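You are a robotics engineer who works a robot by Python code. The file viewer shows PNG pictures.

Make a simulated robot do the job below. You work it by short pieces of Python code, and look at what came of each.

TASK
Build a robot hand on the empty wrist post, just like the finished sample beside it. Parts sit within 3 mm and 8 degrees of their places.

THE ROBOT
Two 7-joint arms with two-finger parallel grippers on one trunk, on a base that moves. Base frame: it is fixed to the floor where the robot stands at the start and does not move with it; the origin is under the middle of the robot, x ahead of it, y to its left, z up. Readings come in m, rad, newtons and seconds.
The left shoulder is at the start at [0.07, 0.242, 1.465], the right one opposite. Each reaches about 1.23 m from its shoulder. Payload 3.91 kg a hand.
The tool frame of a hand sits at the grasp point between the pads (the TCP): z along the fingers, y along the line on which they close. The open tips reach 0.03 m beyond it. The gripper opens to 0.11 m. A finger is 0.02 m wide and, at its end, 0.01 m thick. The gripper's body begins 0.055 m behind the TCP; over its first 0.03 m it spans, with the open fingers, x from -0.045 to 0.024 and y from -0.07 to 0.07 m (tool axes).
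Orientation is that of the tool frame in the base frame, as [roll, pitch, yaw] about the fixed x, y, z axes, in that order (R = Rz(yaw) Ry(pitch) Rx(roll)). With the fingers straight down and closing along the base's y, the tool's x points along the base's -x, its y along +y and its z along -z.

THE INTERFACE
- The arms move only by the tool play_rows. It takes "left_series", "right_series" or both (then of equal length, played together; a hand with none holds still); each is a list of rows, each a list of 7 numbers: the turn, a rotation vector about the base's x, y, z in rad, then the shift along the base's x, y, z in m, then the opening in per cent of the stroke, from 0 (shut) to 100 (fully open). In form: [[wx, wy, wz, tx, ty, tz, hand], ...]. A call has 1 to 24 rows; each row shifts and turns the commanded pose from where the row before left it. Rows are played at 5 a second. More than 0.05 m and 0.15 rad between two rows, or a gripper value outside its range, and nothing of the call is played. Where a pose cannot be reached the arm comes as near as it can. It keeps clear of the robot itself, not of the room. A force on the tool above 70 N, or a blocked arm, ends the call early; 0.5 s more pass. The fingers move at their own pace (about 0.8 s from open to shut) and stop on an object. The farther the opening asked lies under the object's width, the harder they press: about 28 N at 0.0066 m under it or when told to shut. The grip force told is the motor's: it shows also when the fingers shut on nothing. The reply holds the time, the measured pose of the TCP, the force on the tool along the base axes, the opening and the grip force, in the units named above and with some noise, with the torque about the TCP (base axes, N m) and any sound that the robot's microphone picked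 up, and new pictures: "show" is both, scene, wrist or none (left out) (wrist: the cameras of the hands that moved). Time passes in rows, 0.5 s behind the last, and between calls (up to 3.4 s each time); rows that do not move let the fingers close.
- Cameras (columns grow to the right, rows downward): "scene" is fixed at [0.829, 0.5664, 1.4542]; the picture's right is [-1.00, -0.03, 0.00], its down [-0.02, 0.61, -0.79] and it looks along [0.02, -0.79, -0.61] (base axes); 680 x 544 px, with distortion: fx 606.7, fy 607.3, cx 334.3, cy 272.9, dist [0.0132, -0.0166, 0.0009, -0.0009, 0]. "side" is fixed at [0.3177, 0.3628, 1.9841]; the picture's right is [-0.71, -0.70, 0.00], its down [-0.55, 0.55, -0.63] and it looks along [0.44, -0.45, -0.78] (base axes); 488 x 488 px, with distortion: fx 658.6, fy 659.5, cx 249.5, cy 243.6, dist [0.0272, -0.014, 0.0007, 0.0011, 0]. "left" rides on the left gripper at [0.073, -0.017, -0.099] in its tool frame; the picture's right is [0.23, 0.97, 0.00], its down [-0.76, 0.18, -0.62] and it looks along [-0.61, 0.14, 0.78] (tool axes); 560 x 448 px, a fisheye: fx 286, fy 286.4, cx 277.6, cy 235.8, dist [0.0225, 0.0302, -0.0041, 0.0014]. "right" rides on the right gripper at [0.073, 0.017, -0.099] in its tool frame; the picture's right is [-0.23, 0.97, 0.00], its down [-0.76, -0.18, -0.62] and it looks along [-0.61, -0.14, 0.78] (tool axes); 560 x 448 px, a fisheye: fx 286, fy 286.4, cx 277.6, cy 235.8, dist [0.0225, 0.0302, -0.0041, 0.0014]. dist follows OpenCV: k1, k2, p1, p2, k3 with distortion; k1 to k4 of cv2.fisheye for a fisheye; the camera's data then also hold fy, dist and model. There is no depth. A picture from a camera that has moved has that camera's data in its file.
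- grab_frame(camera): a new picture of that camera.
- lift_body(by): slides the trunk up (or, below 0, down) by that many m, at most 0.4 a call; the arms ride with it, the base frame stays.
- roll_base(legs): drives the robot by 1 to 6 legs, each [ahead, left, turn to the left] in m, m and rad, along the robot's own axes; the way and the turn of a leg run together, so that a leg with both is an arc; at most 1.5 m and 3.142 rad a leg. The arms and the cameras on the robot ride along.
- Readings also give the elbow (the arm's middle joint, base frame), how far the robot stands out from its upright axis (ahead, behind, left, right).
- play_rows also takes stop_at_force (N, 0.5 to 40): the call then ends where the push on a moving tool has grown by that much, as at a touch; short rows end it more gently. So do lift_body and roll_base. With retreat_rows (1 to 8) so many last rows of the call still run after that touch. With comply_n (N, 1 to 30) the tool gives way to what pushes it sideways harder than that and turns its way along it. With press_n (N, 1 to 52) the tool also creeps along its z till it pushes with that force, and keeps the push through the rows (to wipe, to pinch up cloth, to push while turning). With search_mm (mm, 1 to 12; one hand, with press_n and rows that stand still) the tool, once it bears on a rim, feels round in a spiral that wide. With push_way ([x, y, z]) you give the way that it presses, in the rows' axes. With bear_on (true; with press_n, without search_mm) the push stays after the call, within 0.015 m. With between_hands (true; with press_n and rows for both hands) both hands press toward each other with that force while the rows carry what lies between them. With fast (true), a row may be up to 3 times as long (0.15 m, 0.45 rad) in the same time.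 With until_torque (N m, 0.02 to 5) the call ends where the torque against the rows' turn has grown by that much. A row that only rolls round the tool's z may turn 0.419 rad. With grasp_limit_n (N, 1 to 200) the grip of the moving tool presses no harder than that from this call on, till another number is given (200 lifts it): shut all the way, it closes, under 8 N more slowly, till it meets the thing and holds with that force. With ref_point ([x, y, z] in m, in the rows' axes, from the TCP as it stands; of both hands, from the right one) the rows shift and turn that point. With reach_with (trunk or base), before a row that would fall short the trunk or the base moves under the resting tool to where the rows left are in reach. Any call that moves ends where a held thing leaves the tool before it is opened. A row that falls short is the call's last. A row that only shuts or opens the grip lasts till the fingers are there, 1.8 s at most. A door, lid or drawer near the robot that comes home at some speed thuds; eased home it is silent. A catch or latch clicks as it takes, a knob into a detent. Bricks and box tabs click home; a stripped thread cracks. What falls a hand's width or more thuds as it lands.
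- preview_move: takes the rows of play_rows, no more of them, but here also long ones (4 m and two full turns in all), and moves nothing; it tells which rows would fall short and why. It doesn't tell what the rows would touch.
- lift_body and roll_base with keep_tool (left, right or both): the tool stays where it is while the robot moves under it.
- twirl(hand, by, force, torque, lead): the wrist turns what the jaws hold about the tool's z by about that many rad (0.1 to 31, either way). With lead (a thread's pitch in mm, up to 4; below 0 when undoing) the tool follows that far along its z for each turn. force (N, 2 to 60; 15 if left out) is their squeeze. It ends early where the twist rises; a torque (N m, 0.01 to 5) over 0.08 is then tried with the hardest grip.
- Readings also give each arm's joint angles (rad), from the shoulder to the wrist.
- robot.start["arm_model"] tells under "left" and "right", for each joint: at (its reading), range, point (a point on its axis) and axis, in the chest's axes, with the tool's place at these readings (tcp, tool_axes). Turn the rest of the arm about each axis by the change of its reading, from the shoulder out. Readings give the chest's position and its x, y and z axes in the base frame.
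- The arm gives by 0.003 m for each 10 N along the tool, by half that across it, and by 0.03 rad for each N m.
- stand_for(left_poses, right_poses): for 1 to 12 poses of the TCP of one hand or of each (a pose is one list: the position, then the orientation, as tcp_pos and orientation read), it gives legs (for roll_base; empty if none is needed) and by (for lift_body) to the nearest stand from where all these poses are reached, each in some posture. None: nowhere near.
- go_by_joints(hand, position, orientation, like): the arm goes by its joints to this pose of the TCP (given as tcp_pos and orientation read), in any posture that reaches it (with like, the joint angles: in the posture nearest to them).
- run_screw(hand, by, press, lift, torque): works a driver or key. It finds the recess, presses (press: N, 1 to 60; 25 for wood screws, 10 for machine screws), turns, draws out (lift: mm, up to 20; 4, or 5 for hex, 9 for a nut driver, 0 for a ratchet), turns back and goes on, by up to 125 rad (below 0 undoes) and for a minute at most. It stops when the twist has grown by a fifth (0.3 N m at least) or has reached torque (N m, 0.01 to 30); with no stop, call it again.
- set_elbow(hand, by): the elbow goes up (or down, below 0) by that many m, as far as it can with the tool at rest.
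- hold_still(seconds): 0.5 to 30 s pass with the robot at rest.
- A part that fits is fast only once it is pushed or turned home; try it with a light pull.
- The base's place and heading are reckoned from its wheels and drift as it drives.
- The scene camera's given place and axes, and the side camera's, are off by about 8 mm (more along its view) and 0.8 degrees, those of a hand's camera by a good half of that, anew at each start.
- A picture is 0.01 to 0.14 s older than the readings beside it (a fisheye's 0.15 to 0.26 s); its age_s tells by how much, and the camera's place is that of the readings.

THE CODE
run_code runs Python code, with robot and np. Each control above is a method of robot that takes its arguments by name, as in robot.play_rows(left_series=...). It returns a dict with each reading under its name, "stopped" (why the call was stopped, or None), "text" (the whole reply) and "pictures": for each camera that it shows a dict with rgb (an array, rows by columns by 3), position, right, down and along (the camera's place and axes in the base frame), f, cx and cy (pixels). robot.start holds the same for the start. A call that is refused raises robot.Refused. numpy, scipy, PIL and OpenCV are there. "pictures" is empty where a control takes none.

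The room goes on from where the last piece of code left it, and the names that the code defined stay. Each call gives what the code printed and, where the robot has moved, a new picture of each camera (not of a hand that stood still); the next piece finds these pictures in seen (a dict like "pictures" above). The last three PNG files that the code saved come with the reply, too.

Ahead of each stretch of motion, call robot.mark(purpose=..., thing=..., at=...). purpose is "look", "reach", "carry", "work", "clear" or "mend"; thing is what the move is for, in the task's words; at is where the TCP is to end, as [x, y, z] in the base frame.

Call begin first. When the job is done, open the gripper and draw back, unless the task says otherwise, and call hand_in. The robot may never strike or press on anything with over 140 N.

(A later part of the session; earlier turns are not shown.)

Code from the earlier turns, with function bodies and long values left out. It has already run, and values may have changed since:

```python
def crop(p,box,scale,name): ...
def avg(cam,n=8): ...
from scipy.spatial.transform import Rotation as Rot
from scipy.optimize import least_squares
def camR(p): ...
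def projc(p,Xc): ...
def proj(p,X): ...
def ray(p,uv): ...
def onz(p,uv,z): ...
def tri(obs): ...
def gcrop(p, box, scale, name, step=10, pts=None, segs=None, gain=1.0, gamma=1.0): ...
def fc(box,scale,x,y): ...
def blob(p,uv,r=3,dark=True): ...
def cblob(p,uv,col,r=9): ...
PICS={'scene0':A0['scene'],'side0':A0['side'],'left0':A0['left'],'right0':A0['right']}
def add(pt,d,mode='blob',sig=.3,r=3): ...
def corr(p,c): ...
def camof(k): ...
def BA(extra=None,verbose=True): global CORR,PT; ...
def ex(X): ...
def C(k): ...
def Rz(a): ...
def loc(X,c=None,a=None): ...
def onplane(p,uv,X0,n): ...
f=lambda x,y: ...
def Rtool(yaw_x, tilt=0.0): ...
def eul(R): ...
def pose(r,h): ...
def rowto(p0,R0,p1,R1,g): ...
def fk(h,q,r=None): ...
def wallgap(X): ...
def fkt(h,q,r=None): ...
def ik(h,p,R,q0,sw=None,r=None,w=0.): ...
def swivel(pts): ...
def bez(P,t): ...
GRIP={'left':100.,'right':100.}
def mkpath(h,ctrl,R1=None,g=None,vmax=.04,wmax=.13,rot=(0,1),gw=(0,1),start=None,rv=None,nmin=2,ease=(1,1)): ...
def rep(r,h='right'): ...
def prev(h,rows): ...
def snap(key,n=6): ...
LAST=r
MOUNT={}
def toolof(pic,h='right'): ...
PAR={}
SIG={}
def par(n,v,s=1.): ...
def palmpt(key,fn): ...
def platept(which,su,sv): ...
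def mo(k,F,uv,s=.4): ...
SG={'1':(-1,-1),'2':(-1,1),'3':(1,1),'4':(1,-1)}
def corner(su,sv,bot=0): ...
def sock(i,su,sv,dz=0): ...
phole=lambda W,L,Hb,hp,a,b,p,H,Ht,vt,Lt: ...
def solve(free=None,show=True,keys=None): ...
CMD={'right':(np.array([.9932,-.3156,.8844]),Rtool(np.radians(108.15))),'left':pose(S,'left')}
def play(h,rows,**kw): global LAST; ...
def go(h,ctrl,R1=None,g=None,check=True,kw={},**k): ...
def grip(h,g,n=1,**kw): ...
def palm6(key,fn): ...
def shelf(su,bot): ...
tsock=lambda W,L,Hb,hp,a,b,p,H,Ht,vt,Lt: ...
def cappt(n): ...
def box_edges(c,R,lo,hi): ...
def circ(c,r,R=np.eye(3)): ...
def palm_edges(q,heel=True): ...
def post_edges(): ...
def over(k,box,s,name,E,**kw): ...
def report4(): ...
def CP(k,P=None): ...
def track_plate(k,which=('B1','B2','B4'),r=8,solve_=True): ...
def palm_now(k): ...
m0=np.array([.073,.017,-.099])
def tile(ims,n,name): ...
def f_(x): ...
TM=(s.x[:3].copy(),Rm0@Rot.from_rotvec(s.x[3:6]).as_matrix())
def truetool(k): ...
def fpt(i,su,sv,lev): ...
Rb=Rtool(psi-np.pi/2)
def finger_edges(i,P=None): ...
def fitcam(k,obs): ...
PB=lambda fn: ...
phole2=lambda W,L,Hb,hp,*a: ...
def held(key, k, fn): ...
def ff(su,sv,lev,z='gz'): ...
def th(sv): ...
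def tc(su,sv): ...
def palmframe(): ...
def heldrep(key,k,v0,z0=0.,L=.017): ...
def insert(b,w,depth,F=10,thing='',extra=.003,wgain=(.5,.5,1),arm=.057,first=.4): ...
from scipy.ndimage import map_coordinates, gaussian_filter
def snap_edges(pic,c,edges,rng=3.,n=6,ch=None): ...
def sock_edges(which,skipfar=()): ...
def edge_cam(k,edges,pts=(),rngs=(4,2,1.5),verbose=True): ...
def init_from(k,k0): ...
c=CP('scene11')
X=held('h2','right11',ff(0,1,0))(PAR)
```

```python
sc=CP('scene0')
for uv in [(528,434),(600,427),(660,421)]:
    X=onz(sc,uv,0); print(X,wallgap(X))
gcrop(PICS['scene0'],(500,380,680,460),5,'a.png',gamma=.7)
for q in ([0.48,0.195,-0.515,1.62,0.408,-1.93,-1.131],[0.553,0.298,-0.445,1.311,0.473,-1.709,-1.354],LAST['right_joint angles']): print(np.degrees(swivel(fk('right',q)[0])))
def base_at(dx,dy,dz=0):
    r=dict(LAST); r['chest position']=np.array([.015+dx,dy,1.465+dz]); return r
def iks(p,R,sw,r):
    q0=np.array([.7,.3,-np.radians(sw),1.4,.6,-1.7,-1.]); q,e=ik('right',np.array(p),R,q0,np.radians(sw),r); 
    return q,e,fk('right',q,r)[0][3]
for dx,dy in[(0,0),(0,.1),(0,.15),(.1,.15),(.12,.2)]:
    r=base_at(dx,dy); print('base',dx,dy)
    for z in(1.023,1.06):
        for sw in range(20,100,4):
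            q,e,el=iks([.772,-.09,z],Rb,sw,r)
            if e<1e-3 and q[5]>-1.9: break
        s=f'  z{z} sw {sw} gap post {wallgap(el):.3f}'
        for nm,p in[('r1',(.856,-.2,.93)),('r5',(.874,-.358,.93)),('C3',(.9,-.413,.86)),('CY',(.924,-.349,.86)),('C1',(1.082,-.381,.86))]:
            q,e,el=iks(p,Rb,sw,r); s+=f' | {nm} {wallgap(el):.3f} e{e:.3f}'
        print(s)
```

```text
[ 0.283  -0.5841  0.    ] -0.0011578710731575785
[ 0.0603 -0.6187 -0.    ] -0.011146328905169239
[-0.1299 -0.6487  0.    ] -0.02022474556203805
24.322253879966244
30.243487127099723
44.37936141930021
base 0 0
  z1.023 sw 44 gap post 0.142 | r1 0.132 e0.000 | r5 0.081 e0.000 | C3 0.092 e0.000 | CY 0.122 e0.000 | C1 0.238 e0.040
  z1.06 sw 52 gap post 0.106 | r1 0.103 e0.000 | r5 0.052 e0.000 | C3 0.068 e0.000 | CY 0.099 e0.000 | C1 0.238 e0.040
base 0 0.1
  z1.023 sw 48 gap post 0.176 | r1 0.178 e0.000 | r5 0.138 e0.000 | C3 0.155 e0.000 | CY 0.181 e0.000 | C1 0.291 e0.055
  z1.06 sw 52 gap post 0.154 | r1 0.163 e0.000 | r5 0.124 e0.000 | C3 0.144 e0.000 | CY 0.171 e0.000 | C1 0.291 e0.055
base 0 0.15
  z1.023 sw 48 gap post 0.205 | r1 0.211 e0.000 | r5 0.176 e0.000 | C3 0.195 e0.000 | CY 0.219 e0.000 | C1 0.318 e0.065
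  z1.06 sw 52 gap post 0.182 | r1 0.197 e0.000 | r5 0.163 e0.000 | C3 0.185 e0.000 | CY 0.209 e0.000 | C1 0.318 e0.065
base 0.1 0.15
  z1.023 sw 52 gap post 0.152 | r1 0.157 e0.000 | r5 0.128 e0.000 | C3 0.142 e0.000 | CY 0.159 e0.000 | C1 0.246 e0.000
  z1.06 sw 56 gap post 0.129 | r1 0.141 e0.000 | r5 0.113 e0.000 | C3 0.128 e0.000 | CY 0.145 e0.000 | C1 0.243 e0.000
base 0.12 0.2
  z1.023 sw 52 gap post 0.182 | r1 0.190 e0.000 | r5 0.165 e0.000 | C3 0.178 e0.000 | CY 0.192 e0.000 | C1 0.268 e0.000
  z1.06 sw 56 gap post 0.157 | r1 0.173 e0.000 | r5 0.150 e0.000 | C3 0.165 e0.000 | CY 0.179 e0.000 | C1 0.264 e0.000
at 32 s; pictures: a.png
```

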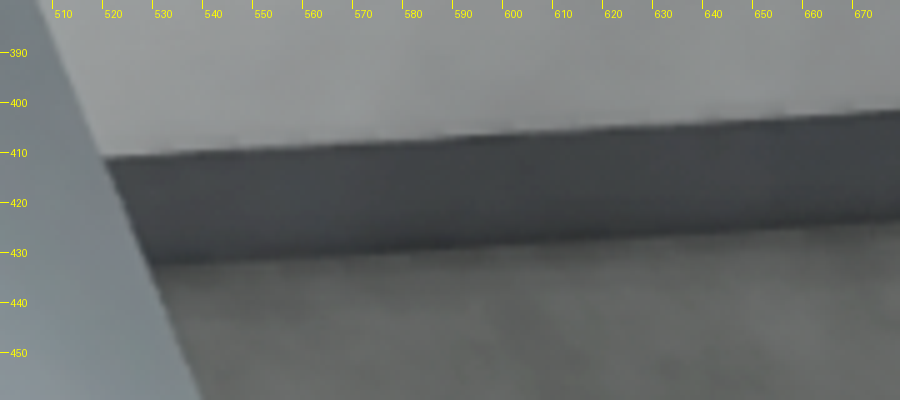

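```python
lf=CP('left0')
for n,uv,z in[('box top corner',(506,257),.97),('box top corner',(506,257),1.02),('box foot',(472,303),.817),('tray',(478,230),.83),('seam front',(485,59),.817),('edge',(560,92),.817),('board',(548,172),.83)]: print(n,onz(lf,uv,z))
rt=CP('right11')
for uv in[(520,290),(530,360),(545,380),(550,250)]: print(uv,onz(rt,uv,0))
gcrop(PICS['left0'],(360,0,560,400),3,'a.png',gamma=.7,step=20)
gcrop(PICS['right12'],(400,0,560,448),3,'b.png',gamma=.7,step=20)
def base_at(dx,dy,th):
    r=dict(LAST); r['chest position']=np.array([dx,dy,1.465])+Rz(th)@[.015,0,0]; r['chest axes']=(Rz(th)@np.array(LAST['chest axes']).T).T; return r
r=base_at(.085,.18,.25)
for z in(1.023,1.06):
    for sw in range(20,100,4):
        q,e,el=iks([.772,-.09,z],Rb,sw,r)
        if e<1e-3 and q[5]>-1.9: break
    s=f'  z{z} sw {sw} gap post {wallgap(el):.3f} {np.round(q,2)}'
    for nm,p in[('r1',(.856,-.2,.93)),('r5',(.874,-.358,.93)),('C3',(.9,-.413,.85)),('C1',(1.082,-.381,.85)),('pin',(.812,.082,.86))]:
        q,e,el=iks(p,Rb,sw,r); s+=f' | {nm} {wallgap(el):.3f} e{e:.3f}'
    print(s)
print(fk('left',LAST['left_joint angles'],r)[0])
```

```text
box top corner [0.7808 0.4205 0.97  ]
box top corner [0.7502 0.3432 1.02  ]
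box foot [1.0379 0.6787 0.817 ]
tray [0.8226 0.4979 0.83  ]
seam front [0.5555 0.3382 0.817 ]
edge [0.5283 0.5138 0.817 ]
board [0.6605 0.5806 0.83  ]
(520, 290) [-1.0275  1.577   0.    ]
(530, 360) [-2.4437  3.5109  0.    ]
(545, 380) [-4.101   5.2614  0.    ]
(550, 250) [-1.1037  1.1472  0.    ]
  z1.023 sw 52 gap post 0.180 [ 0.1   0.8  -0.17  2.06  0.86 -1.88 -0.95] | r1 0.189 e0.000 | r5 0.165 e0.000 | C3 0.180 e0.000 | C1 0.251 e0.000 | pin 0.273 e0.000
  z1.06 sw 56 gap post 0.154 [ 0.15  0.88 -0.21  2.09  0.95 -1.88 -0.88] | r1 0.171 e0.000 | r5 0.149 e0.000 | C3 0.166 e0.000 | C1 0.245 e0.000 | pin 0.259 e0.000
[[0.1153 0.3467 1.4659]
 [0.0939 0.4306 1.4659]
 [0.1821 0.5453 1.3927]
 [0.4179 0.7914 1.2237]
 [0.5406 0.6838 1.2409]
 [0.7398 0.4178 1.3099]
 [0.7403 0.4179 1.2549]
 [0.7415 0.4179 1.1198]]
at 32 s; pictures: a.png, b.png
```

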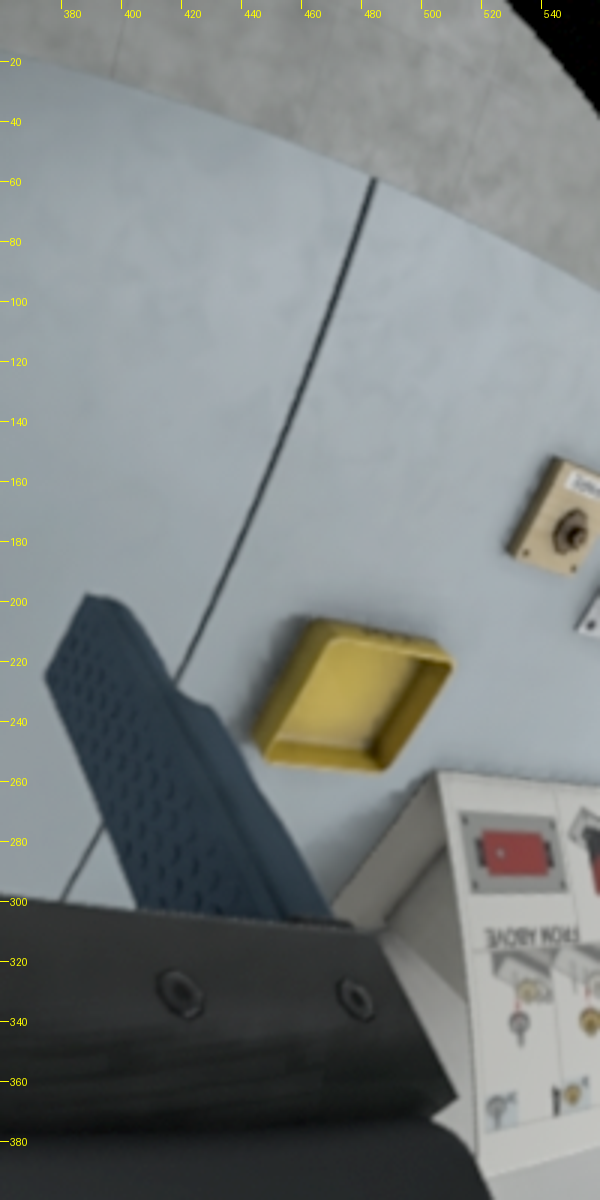

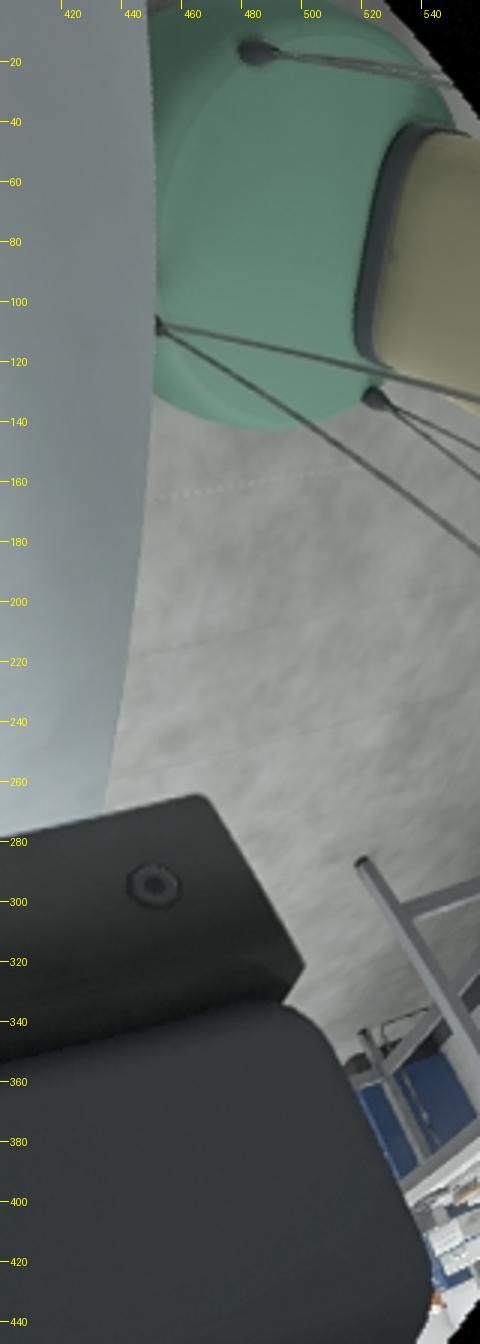

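```python
p=CMD['right'][0]
tgt=np.array([.790,-.125,1.015])
robot.mark(purpose='clear',thing='grey finger',at=tgt.tolist())
rows=[[0,0,0,0,0,.005,27],[0,0,0,0,0,.002,27]]
rows+=mkpath('right',[p+[0,0,.045],p+[.003,-.035,.05],tgt],Rb,27,start=(p+[0,0,.007],CMD['right'][1]),vmax=.03)
for w in rows: w[6]=27
play('right',rows)
robot.mark(purpose='reach',thing='blue finger',at=tgt.tolist())
th_=.25; leg=(Rz(-th_/2)@[.085,.18,0])[:2]/np.sinc(th_/2/np.pi)
r=robot.roll_base(legs=[[float(leg[0]),float(leg[1]),th_]],keep_tool='right'); LAST=r; rep(r); rep(r,'left'); print(r['robot x, y, heading'],r['stands out'])
snap('right14');snap('scene14');snap('side14');snap('left14')
```

```text
right t 34.1 stopped None tcp [ 0.7918 -0.1262  1.0124] xaz -83.71 z [ 0.0008 -0.0019 -1.    ] F [0.5, -0.9, 0.3] M [-0.01, 0.0, 0.0] gap 0.0292 gf 0.0
   q [0.702, 0.442, -0.794, 1.646, 0.789, -1.838, -0.906] elbow [0.4129, -0.4493, 1.1022] wallgap 0.119 chest [0.0149, 0.0, 1.4665]
   + right joints allow a turn about the tool's z of : [4.189, -2.269]
   cmd-meas [-1.8  1.2  2.6]
right t 38.5 stopped None tcp [ 0.7933 -0.1294  1.0133] xaz -83.88 z [ 0.0024  0.0023 -1.    ] F [-0.1, -0.6, 0.0] M [-0.04, 0.02, -0.03] gap 0.0292 gf 0.1
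   q [0.195, 1.061, -0.4, 1.99, 1.038, -1.614, -0.873] elbow [0.4137, -0.4685, 1.2045] wallgap 0.099 chest [0.0993, 0.1785, 1.4662]
left t 38.5 stopped None tcp [0.752  0.4197 1.1125] xaz -165.64 z [-0.0021  0.0001 -1.    ] F [0.4, 0.2, 0.0] M [0.01, 0.0, -0.03] gap 0.1101 gf 0.0
   q [0.997, 0.585, -1.164, 1.902, 1.134, -1.768, 1.175] elbow [0.4192, 0.7908, 1.2227] wallgap 1.351 chest [0.0993, 0.1785, 1.4662]
[0.09, 0.1796, 0.247] [0.762, 0.27, 0.6, 0.809]
at 38 s; pictures: scene, right, left, side
```

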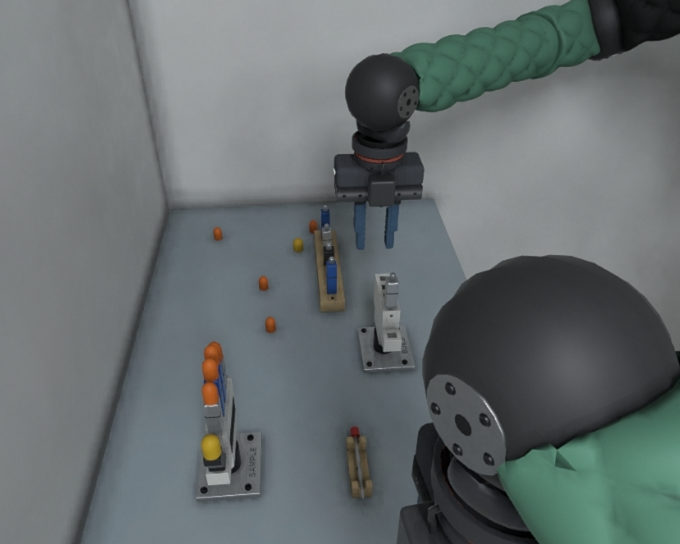

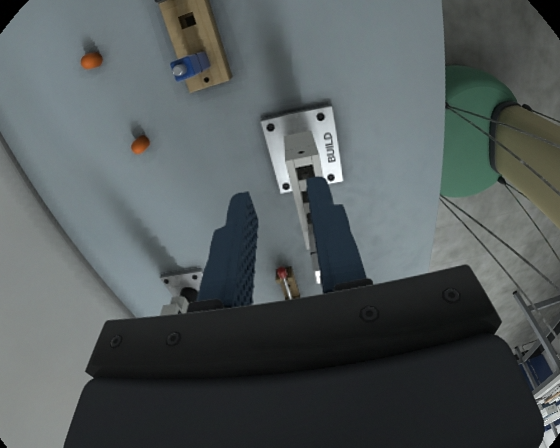

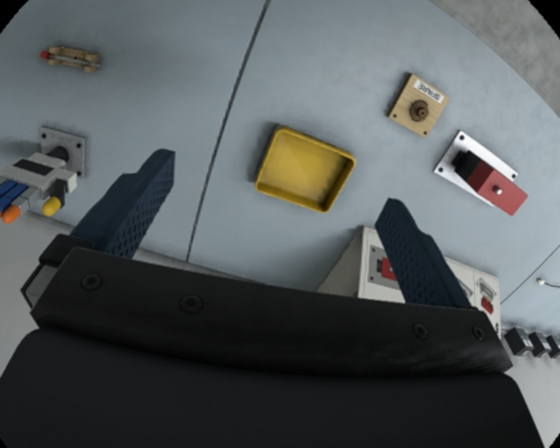

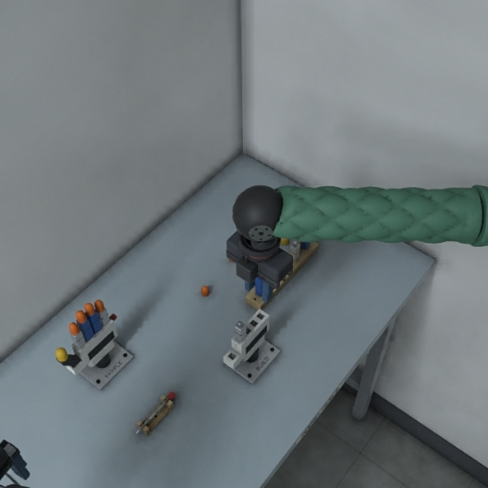

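```python
robot.mark(purpose='reach',thing='blue finger',at=LAST['right_tcp_pos'] if isinstance(LAST['right_tcp_pos'],list) else list(LAST['right_tcp_pos']))
r=robot.set_elbow(hand='right',by=-.09); LAST=r; rep(r); print('swivel',np.degrees(swivel(fk('right',r['right_joint angles'])[0])))
snap('right15');snap('scene15');snap('side15')
par('e_right15',np.zeros(6),np.array([.01]*3+[.01]*3))
for n,uv in dict(B1=(320.5,117),B2=(331,177),B4=(270.5,127),B3=(286,186)).items():
    print(n,proj(CP('right15'),platept('B',*SG[n[1]])(PAR))[0],blob(PICS['right15'],uv,6))
gcrop(PICS['right15'],(150,0,360,210),5,'a.png',gamma=.7,step=10)
gcrop(PICS['right15'],(150,240,330,330),6,'b.png',gamma=.7,step=10)
gcrop(PICS['side15'],(125,295,290,445),7,'c.png',gamma=.7,step=10)
```

```text
right t 39.6 stopped None tcp [ 0.793  -0.1292  1.0134] xaz -83.77 z [ 0.002   0.0053 -1.    ] F [-0.1, -0.8, 0.6] M [0.0, -0.05, 0.0] gap 0.0292 gf 0.1
   q [0.093, 0.845, -0.15, 1.99, 0.885, -1.81, -1.011] elbow [0.3779, -0.4107, 1.107] wallgap 0.161 chest [0.0989, 0.1796, 1.4663]
swivel 54.93673181152898
B1 [319.5496 116.5578] [319.4242 116.6172]
B2 [330.1186 177.0471] [328.5886 177.9492]
B4 [269.8585 127.262 ] [269.5958 127.4296]
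B3 [285.5574 185.9796] [285.3317 186.1408]
at 40 s; pictures: scene, side, a.png, b.png, c.png
```

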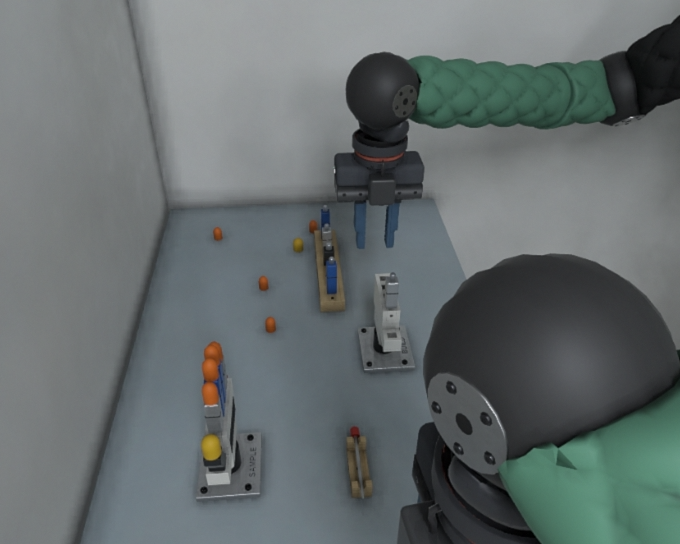

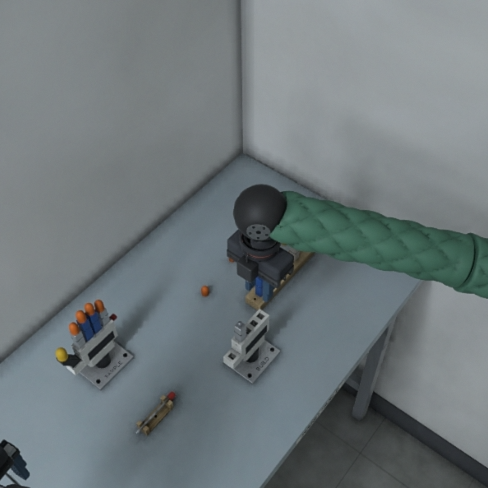

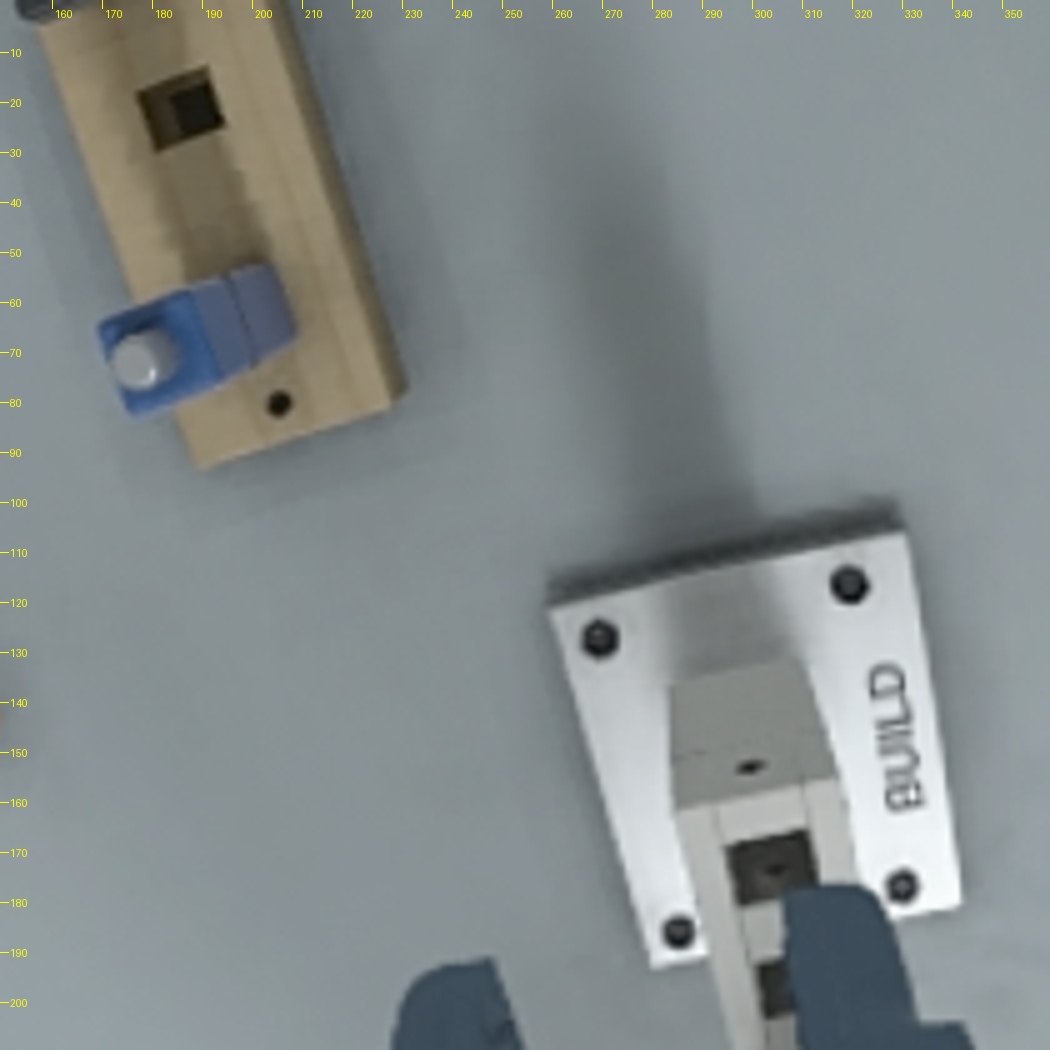

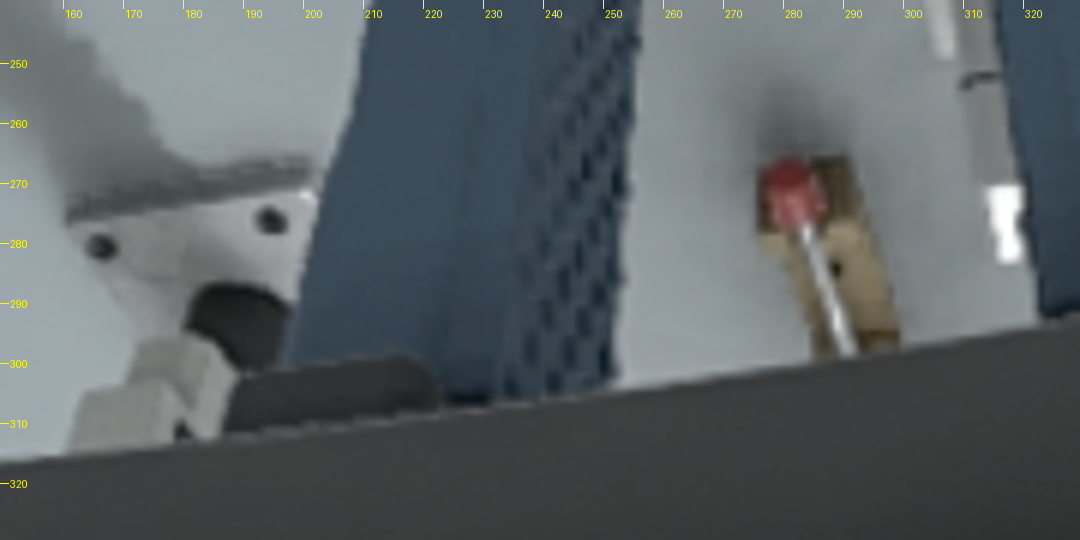

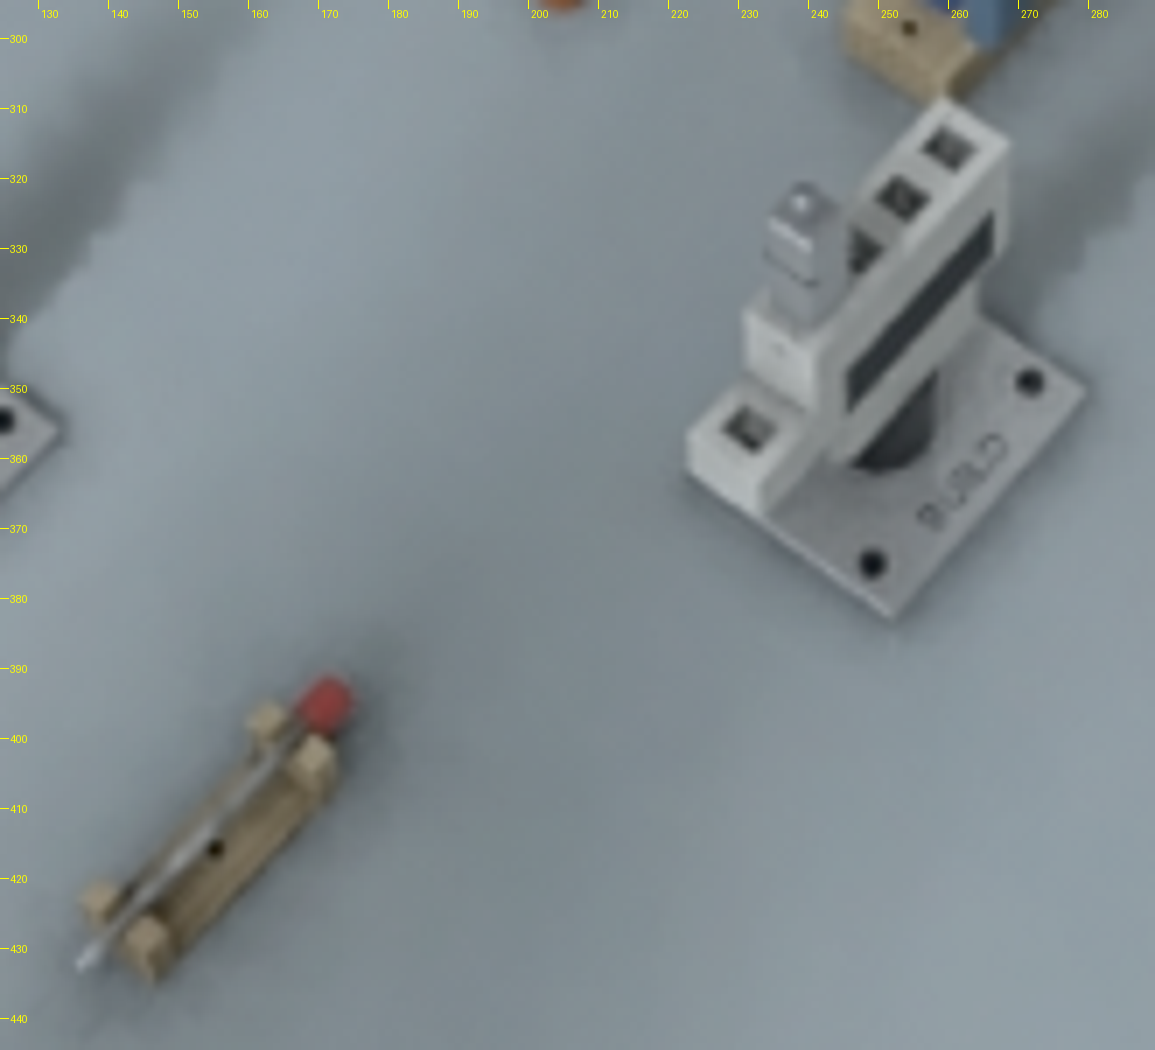

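```python
k='right15'
for n,uv in dict(B1=(319.4,116.6),B2=(330.2,176.8),B4=(269.6,127.4),B3=(285.4,186)).items(): mo(k,platept('B',*SG[n[1]]),blob(PICS[k],uv,4 if n in('B2','B3') else 6),.3)
for n,uv in dict(S1=(194.7,276.2),S4=(166.3,280.4)).items(): mo(k,platept('Sm',*SG[n[1]]),blob(PICS[k],uv,4),.4)
mo(k,lambda P:P['R1'],blob(PICS[k],(205.4,80.3),4),.3); mo(k,lambda P:P['PS'],blob(PICS[k],(288.8,284),2),.6); mo('side15',lambda P:P['PS'],blob(PICS['side15'],(155.3,415.8),2),.4)
mo(k,cappt('C4'),cblob(PICS[k],(140,145),None,16),1.); mo(k,cappt('C2'),cblob(PICS[k],(91,61),None,16),1.); mo('side15',cappt('C4'),cblob(PICS['side15'],(205,291),None,9),.5)
mo(k,fpt(1,0,0,2),(176.3,71.7),.6); mo(k,fpt(1,-1,-1,0),(194,54.3),.7); mo(k,fpt(1,-1,1,0),(200.3,72.5),.7)
for fn,uv in[(phole,blob(PICS[k],(299.7,153),4)),(corner(1,-1),(284.3,161.8)),(corner(-1,-1),(316.7,155)),(corner(1,-1,1),(283,136.3)),(sock(1,1,-1),(294.8,168.8)),(sock(1,-1,-1),(311.3,165.3))]: mo(k,PB(fn),uv,.5)
for fn,uv in[(sock(1,0,0),(260,315.7)),(sock(2,0,0),(253.4,323)),(tsock,(231.5,355.7))]: mo('side15',PB(fn),uv,.4)
for n in('right1','right2','right4','right5','right8','right9','right11'): SIG['e_'+n]=(np.zeros(6),np.array([.002]*3+[.003]*3))
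for n in('right0','right3','right7','left0'): SIG['e_'+n]=(np.zeros(6),np.array([.0015]*3+[.0007]*3))
SIG['e_right15']=(np.zeros(6),np.array([.002]*3+[.002]*3))
SIG['h2']=(np.array([-.0003,0,.039,0,0,0]),np.array([.0007,.0003,.0008,.005,.003,.005]))
for n in('e_right11e','e_right12','e_right13'): PAR.pop(n)
solve(show=['cam_right','pd','palmB','B','h2','td','fd','gz','bz','zr','zt','F1','F4','F5','PS']+[n for n in PAR if n.startswith('e_r')])
cI=CP('right2'); Rm0=MOUNT['right'][1]@Rot.from_rotvec(PAR['cam_right'][:3]).as_matrix()
s=least_squares(f_,[.073,.017,-.099,0,0,0,.01,0]); print(s.x,TM[0]); TM=(s.x[:3].copy(),Rm0@Rot.from_rotvec(s.x[3:6]).as_matrix())
pt,Rt=truetool('right15'); pr,Rr=pose(LAST,'right'); print('true-read',(pt-pr)*1000,Rot.from_matrix(Rt@Rr.T).as_rotvec()*1000)
```

```text
cost 144.3 n 859
  cam_right [-0.0051 -0.0018  0.0089 -0.0003 -0.004  -0.0038] +- [2.9 2.2 1.9 0.6 1.4 1.7]
  zt [0.8163] +- [2.6]
  B [ 0.7725 -0.0871  0.1097] +- [0.6 0.6 2.5]
  pd [0.0119 0.0419 0.0529 0.009  0.0063 0.0053 0.02   0.0729 0.032  0.0558 0.0659] +- [0.1 0.1 0.4 0.2 0.  0.  0.1 1.5 0.5 0.6 0.4]
  PS [0.8092 0.1271 0.8222] +- [1.1 1.2 2.4]
  e_right0 [-0.0007 -0.0002  0.0004  0.0004  0.0002  0.0001] +- [1.4 1.3 1.3 0.7 0.7 0.7]
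  e_right1 [-0.0012  0.0041 -0.0048 -0.0007 -0.0018 -0.0021] +- [2.  2.5 2.8 0.9 0.8 0.8]
  e_right2 [ 0.0019 -0.0014  0.0051 -0.0012 -0.0008  0.0011] +- [1.8 1.7 2.1 0.8 0.8 0.8]
  e_right3 [ 0.0001 -0.0003 -0.0001 -0.0003 -0.      0.0001] +- [1.5 1.5 1.4 0.7 0.6 0.6]
  e_right4 [ 0.0003 -0.0012 -0.002   0.0003  0.0007 -0.0025] +- [1.7 1.6 1.5 0.7 0.8 0.7]
  e_right5 [-0.0005 -0.0002  0.0007 -0.0002  0.0012 -0.0032] +- [1.9 1.8 1.7 0.8 0.7 0.7]
  e_right7 [ 0.     -0.0001  0.0003  0.     -0.0004  0.0004] +- [1.4 1.4 1.3 0.6 0.6 0.6]
  fd [0.0077 0.0078] +- [0.1 0.1]
  gz [0.0257 0.0429 0.053 ] +- [0.4 0.5 0.4]
  bz [0.0337 0.0559 0.0657] +- [0.5 0.6 0.5]
  zr [0.8388] +- [2.1]
  F1 [ 0.8563 -0.199 ] +- [0.5 0.5]
  F4 [ 0.8696 -0.3183] +- [0.6 0.6]
  F5 [ 0.8739 -0.358 ] +- [0.6 0.7]
  e_right8 [ 0.0002  0.0001  0.0004 -0.0015  0.0004 -0.0004] +- [1.9 1.8 1.8 0.8 0.8 0.9]
  e_right9 [ 0.0004  0.0005 -0.0004  0.0001 -0.001  -0.0007] +- [2.  1.9 1.9 0.8 0.8 0.9]
  palmB [ 0.7726 -0.0873  0.9315  0.0011  0.0013  0.1037] +- [0.6 0.7 2.  5.5 4.9 2.9]
  e_right11 [ 0.0019  0.0002  0.0007  0.0006  0.0036 -0.0041] +- [1.7 1.4 1.4 0.7 0.8 0.7]
  td [0.006  0.0059 0.0147] +- [0.2 0.4 0.7]
  h2 [-0.0014 -0.0001  0.0399 -0.0055  0.0003  0.0001] +- [0.5 0.3 0.6 5.1 2.3 4.8]
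  e_right15 [-0.0027 -0.0003  0.0003  0.0002 -0.0004 -0.0013] +- [1.8 1.5 1.4 0.7 0.8 0.8]
   left0 rms 0.25 max 0.86;   left11 rms 0.33 max 0.89;   left4 rms 0.45 max 1.29;   right0 rms 0.23 max 0.68;   right1 rms 0.46 max 1.12;   right11 rms 0.32 max 1.66;   right15 rms 0.32 max 1.13;   right2 rms 0.43 max 1.27;   right3 rms 0.30 max 0.58;   right4 rms 0.34 max 1.32;   right5 rms 0.35 max 0.84;   right7 rms 0.30 max 0.79;   right8 rms 0.78 max 2.04;   right9 rms 0.36 max 0.95;   scene0 rms 0.20 max 0.70;   scene1 rms 0.34 max 1.02;   scene11 rms 0.28 max 0.62;   scene4 rms 0.24 max 0.52;   side0 rms 0.17 max 0.42;   side1 rms 0.35 max 1.03;   side15 rms 0.14 max 0.25;
[ 0.0792  0.0171 -0.1004  0.0001  0.0001 -0.0004  0.0096  0.0007] [ 0.0796  0.0172 -0.1006]
true-read [-1.6764 -0.0856 -1.3616] [ 3.3469 -1.2218 -2.6511]
at 40 s; pictures: none, as the robot has not moved
```

```python
psi=PAR['B'][2]; uu,vv=Rz(psi)[:,0],Rz(psi)[:,1]; Rb=Rtool(psi-np.pi/2)
CMD['right']=pose(LAST,'right')
def setbias(k):
    global BIAS
    pt,Rt=truetool(k); BIAS=(pt-CMD['right'][0],Rt@CMD['right'][1].T); print('bias mm',BIAS[0]*1000,'mrad',Rot.from_matrix(BIAS[1]).as_rotvec()*1000)
setbias('right15')
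def cmdof(p,R=None): return (p-BIAS[0]) if R is None else (p-BIAS[0],BIAS[1].T@R)
def still(rows,n=1): return rows+[[0,0,0,0,0,0,rows[-1][6]]]*n
def run(rows,**kw):
    assert prev('right',rows); r=play('right',rows,**kw); return r
tp=np.r_[PAR['F1'],PAR['zr'][0]+.040]; tgt,Rc=cmdof(tp,Rb); p=CMD['right'][0]
robot.mark(purpose='reach',thing='blue finger',at=tp.tolist())
run(still(mkpath('right',[p+[.04,-.05,0],tgt+[0,0,.12],tgt+[0,0,.07],tgt],Rc,27,start=CMD['right'],vmax=.03)))
snap('right16'); init_from('right16','right15')
def pickview(k,i,others=()):
    E=finger_edges(i)
    for j in others: E+=finger_edges(j)
    gcrop(PICS[k],(235,160,325,300),8,'a.png',gamma=.65,step=5); over(k,(170,10,360,300),3.5,'b.png',E,gamma=.65)
pickview('right16',1)
```

```text
bias mm [-1.6764 -0.0856 -1.3616] mrad [ 3.3469 -1.2218 -2.6511]
10 rows: every row is in reach
right t 42.4 stopped None tcp [ 0.858  -0.1968  0.88  ] xaz -83.82 z [-0.0012 -0.0041 -1.    ] F [0.3, -0.3, 0.2] M [0.03, -0.04, -0.02] gap 0.0292 gf 0.0
   q [0.136, 0.848, -0.269, 1.651, 0.845, -1.553, -1.192] elbow [0.3953, -0.4057, 1.1086] wallgap 0.164 chest [0.0994, 0.1792, 1.4665]
   + right joints allow a turn about the tool's z of : [5.411, -1.92]
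   cmd-meas [-0.0558 -2.1539  0.1241]
at 42 s; pictures: scene, right, side, a.png, b.png
```

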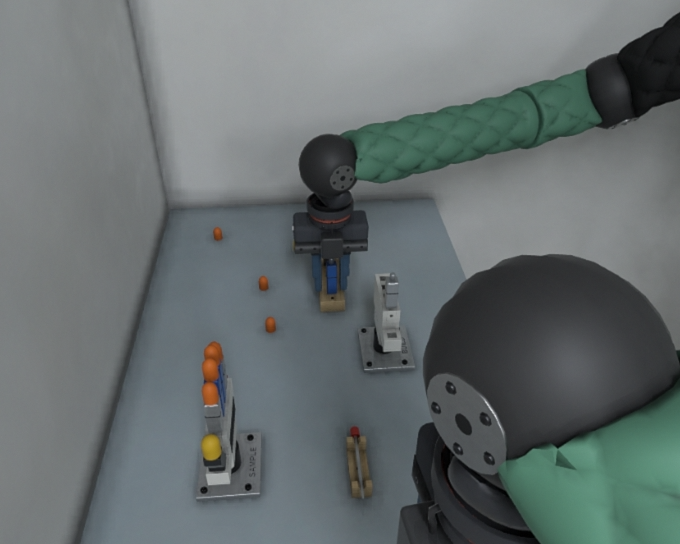

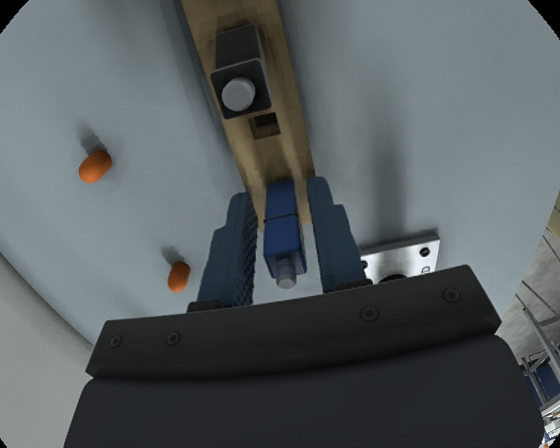

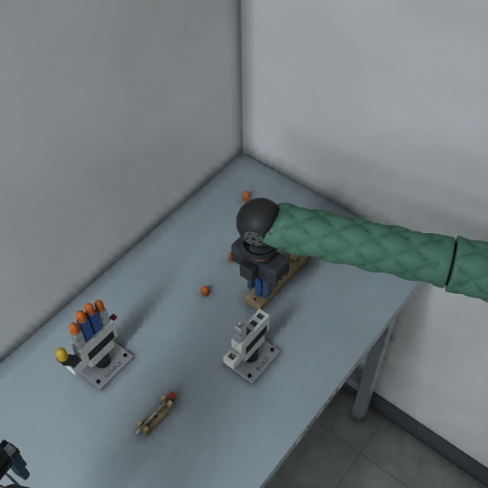

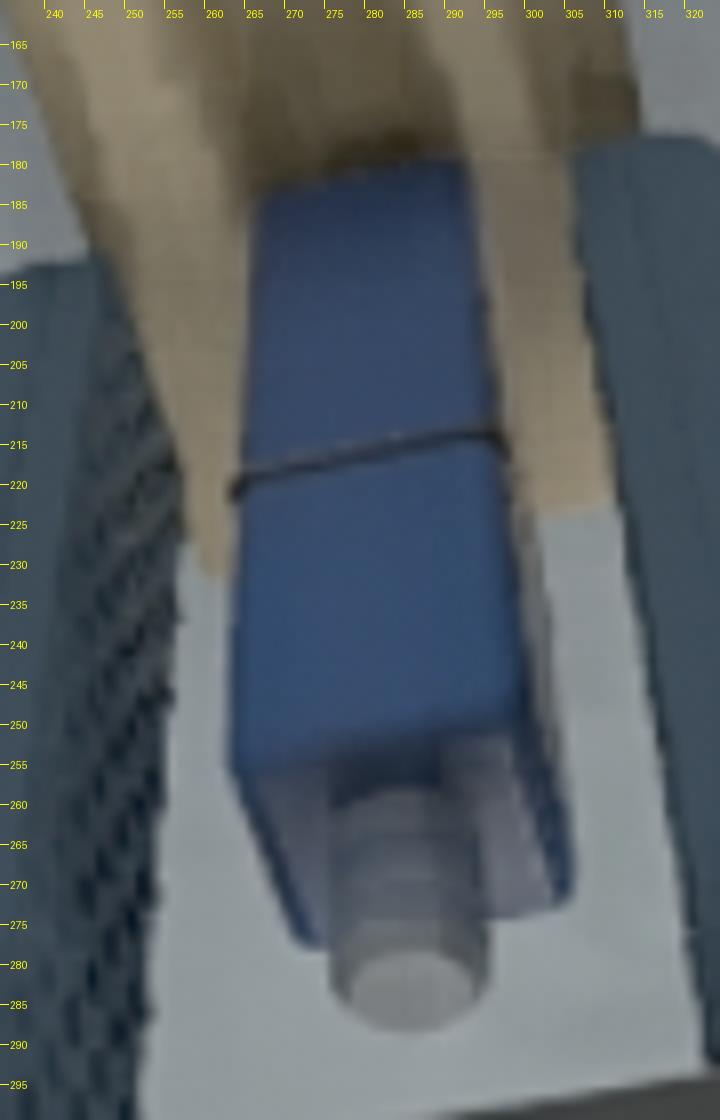

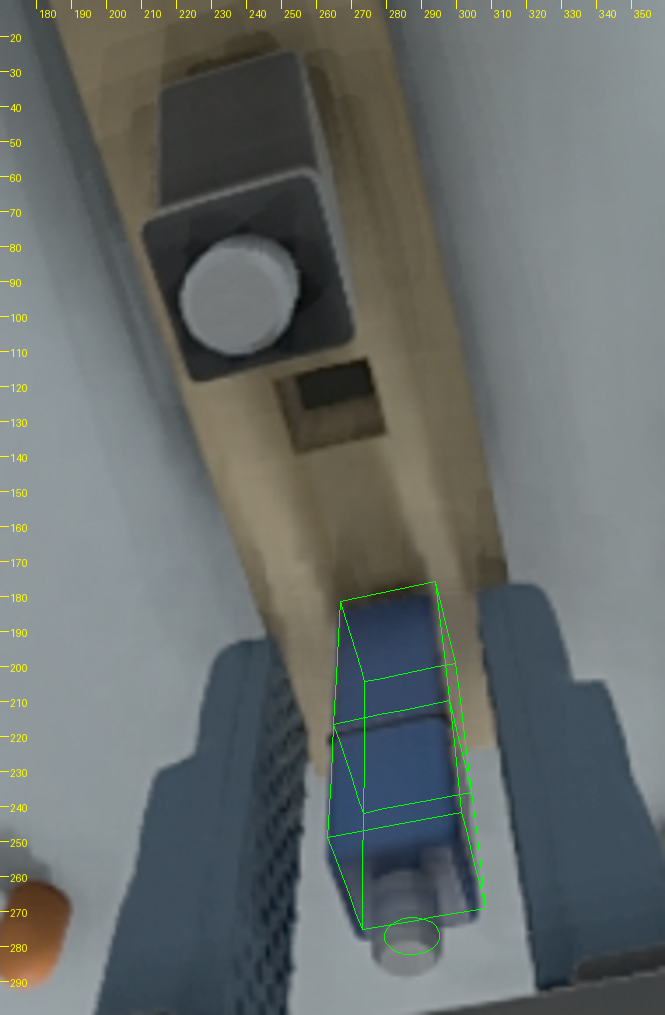

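```python
par('rs',[.0066,.0056],.0006)
def rsock(i,su,sv): return lambda P:np.r_[P['F%d'%i],P['zr']]+Rz(P['B'][2])@np.array([su*P['rs'][0],sv*P['rs'][1],0])
k='right16'
fitcam(k,[(fpt(1,0,0,2),(286,283.3),.5),(fpt(1,1,-1,0),(263,220),.7),(fpt(1,-1,-1,0),(297.5,213),.7),(fpt(1,1,-1,-1),(265.7,183.5),1.),(fpt(1,-1,-1,-1),(293,178),1.),
 (rsock(2,1,-1),(247.5,118),.6),(rsock(2,-1,-1),(274.7,111.5),.6),(rsock(2,-1,1),(279.8,133.3),.6),(rsock(2,1,1),(253.7,139),.6),(platept('B',-1,-1),blob(PICS[k],(425,252),7),.6),(cappt('C2'),cblob(PICS[k],(96,166),None,24),1.),(cappt('C4'),cblob(PICS[k],(179,276),None,20),1.)])
def intool(k,X):
    pt,Rt=truetool(k); return Rt.T@(X-pt)
o=intool(k,np.r_[PAR['F1'],PAR['zr']]); print('in tool mm',o*1000); setbias(k)
def carry_from_rack(tp,thing,lift=.11):
    p=CMD['right'][0]; tgt,Rc=cmdof(tp,Rtool(PAR['palmB'][5]-np.pi/2))
    robot.mark(purpose='carry',thing=thing,at=tp.tolist())
    rows=[[0,0,0,0,0,.008,0],[0,0,0,0,0,.018,0]]
    rows+=mkpath('right',[p+[0,0,lift],p+[0,0,lift+.03],tgt+[.012,-.045,.03],tgt+[0,0,.02],tgt],Rc,0,start=(p+[0,0,.026],CMD['right'][1]),vmax=.035,ease=(0,1))
    print(np.round(p+np.cumsum(np.array(rows)[:,3:6],0),3).tolist())
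    return still(rows)
def sockw(i): c,R=palmframe(); return c+R@[0,(i-2.5)*PAR['pd'][6],0]
rows=carry_from_rack(sockw(3)+[0,-.001,o[2]+.017+.006],'blue finger')
```

```text
cost 9.9 n 34
  e_right16 [-0.0039  0.0024  0.0004  0.0005 -0.0024 -0.    ] +- [3.1 2.5 1.9 0.3 0.5 0.5]
   right16 rms 0.60 max 1.49;
in tool mm [-0.2949  1.1427 37.2227]
bias mm [-0.3542 -0.2593 -4.144 ] mrad [ 3.3995  2.9262 -5.3754]
[[0.858, -0.199, 0.888], [0.858, -0.199, 0.906], [0.858, -0.198, 0.939], [0.853, -0.194, 0.971], [0.841, -0.18, 0.997], [0.822, -0.157, 1.011], [0.803, -0.131, 1.016], [0.785, -0.103, 1.014], [0.774, -0.083, 1.006], [0.772, -0.078, 0.996]]
at 42 s; pictures: none, as the robot has not moved
```

```python
def close_on(o,thing,gap,**kw):
    R=CMD['right'][1]; d=R@np.array([0,o[1],0]); d[2]=0
    robot.mark(purpose='reach',thing=thing,at=(CMD['right'][0]+d).tolist())
    rows=([[0,0,0,*d,GRIP['right']*.8]] if abs(o[1])>.0005 else [])+[[0,0,0,0,0,0,0]]
    r=play('right',rows,**kw); assert gap[0]<r['right_finger_gap']<gap[1]; return r
close_on(o,'blue finger',(.013,.017)); snap('right17',3)
rows=carry_from_rack(sockw(3)+[0,-.001,.038+.017+.006],'blue finger'); run(rows)
snap('right18');snap('scene18');snap('side18')
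init_from('right18','right15'); edge_cam('right18',sock_edges([1,2]),rngs=(5,3,2,1.5))
gcrop(PICS['right18'],(245,135,315,295),7,'a.png',gamma=.65,step=5)
gcrop(PICS['scene18'],(365,235,415,325),12,'b.png',gamma=.8,step=5)
over('right18',(215,60,325,200),6,'c.png',[np.array(e[:2]) for e in sock_edges([1,2,3])],gamma=.7)
```

```text
right t 43.1 stopped None tcp [ 0.8559 -0.1968  0.8817] xaz -83.82 z [-0.0031 -0.0044 -1.    ] F [-0.2, -0.1, 0.6] M [0.0, -0.01, 0.03] gap 0.0151 gf 27.9
   q [0.134, 0.848, -0.267, 1.653, 0.846, -1.553, -1.192] elbow [0.3937, -0.4037, 1.1111] wallgap 0.166 chest [0.099, 0.1794, 1.4668]
   + right joints allow a turn about the tool's z of : [5.411, -1.92]
   cmd-meas [ 0.9087 -2.282  -1.5759]
[[0.857, -0.199, 0.888], [0.857, -0.199, 0.906], [0.856, -0.199, 0.939], [0.852, -0.194, 0.971], [0.84, -0.18, 0.997], [0.821, -0.157, 1.011], [0.802, -0.131, 1.016], [0.784, -0.104, 1.015], [0.774, -0.083, 1.006], [0.772, -0.078, 0.997]]
11 rows: every row is in reach
right t 45.6 stopped None tcp [ 0.77   -0.0775  0.9976] xaz -83.94 z [ 0.001  -0.0039 -1.    ] F [0.3, -0.1, 0.2] M [0.0, -0.01, 0.04] gap 0.0151 gf 27.5
   q [0.15, 0.883, -0.325, 2.03, 0.895, -1.754, -0.869] elbow [0.4003, -0.4157, 1.1232] wallgap 0.153 chest [0.0977, 0.1801, 1.4667]
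   + right joints allow a turn about the tool's z of : [4.189, -2.269]
   cmd-meas [ 1.902  -0.6002 -0.9475]
right18 e [-0.9148 -0.4085  1.6139  1.0676  1.3079 -2.8432] n 48 med res px 0.23
at 46 s; pictures: scene, right, side, a.png, b.png, c.png
```

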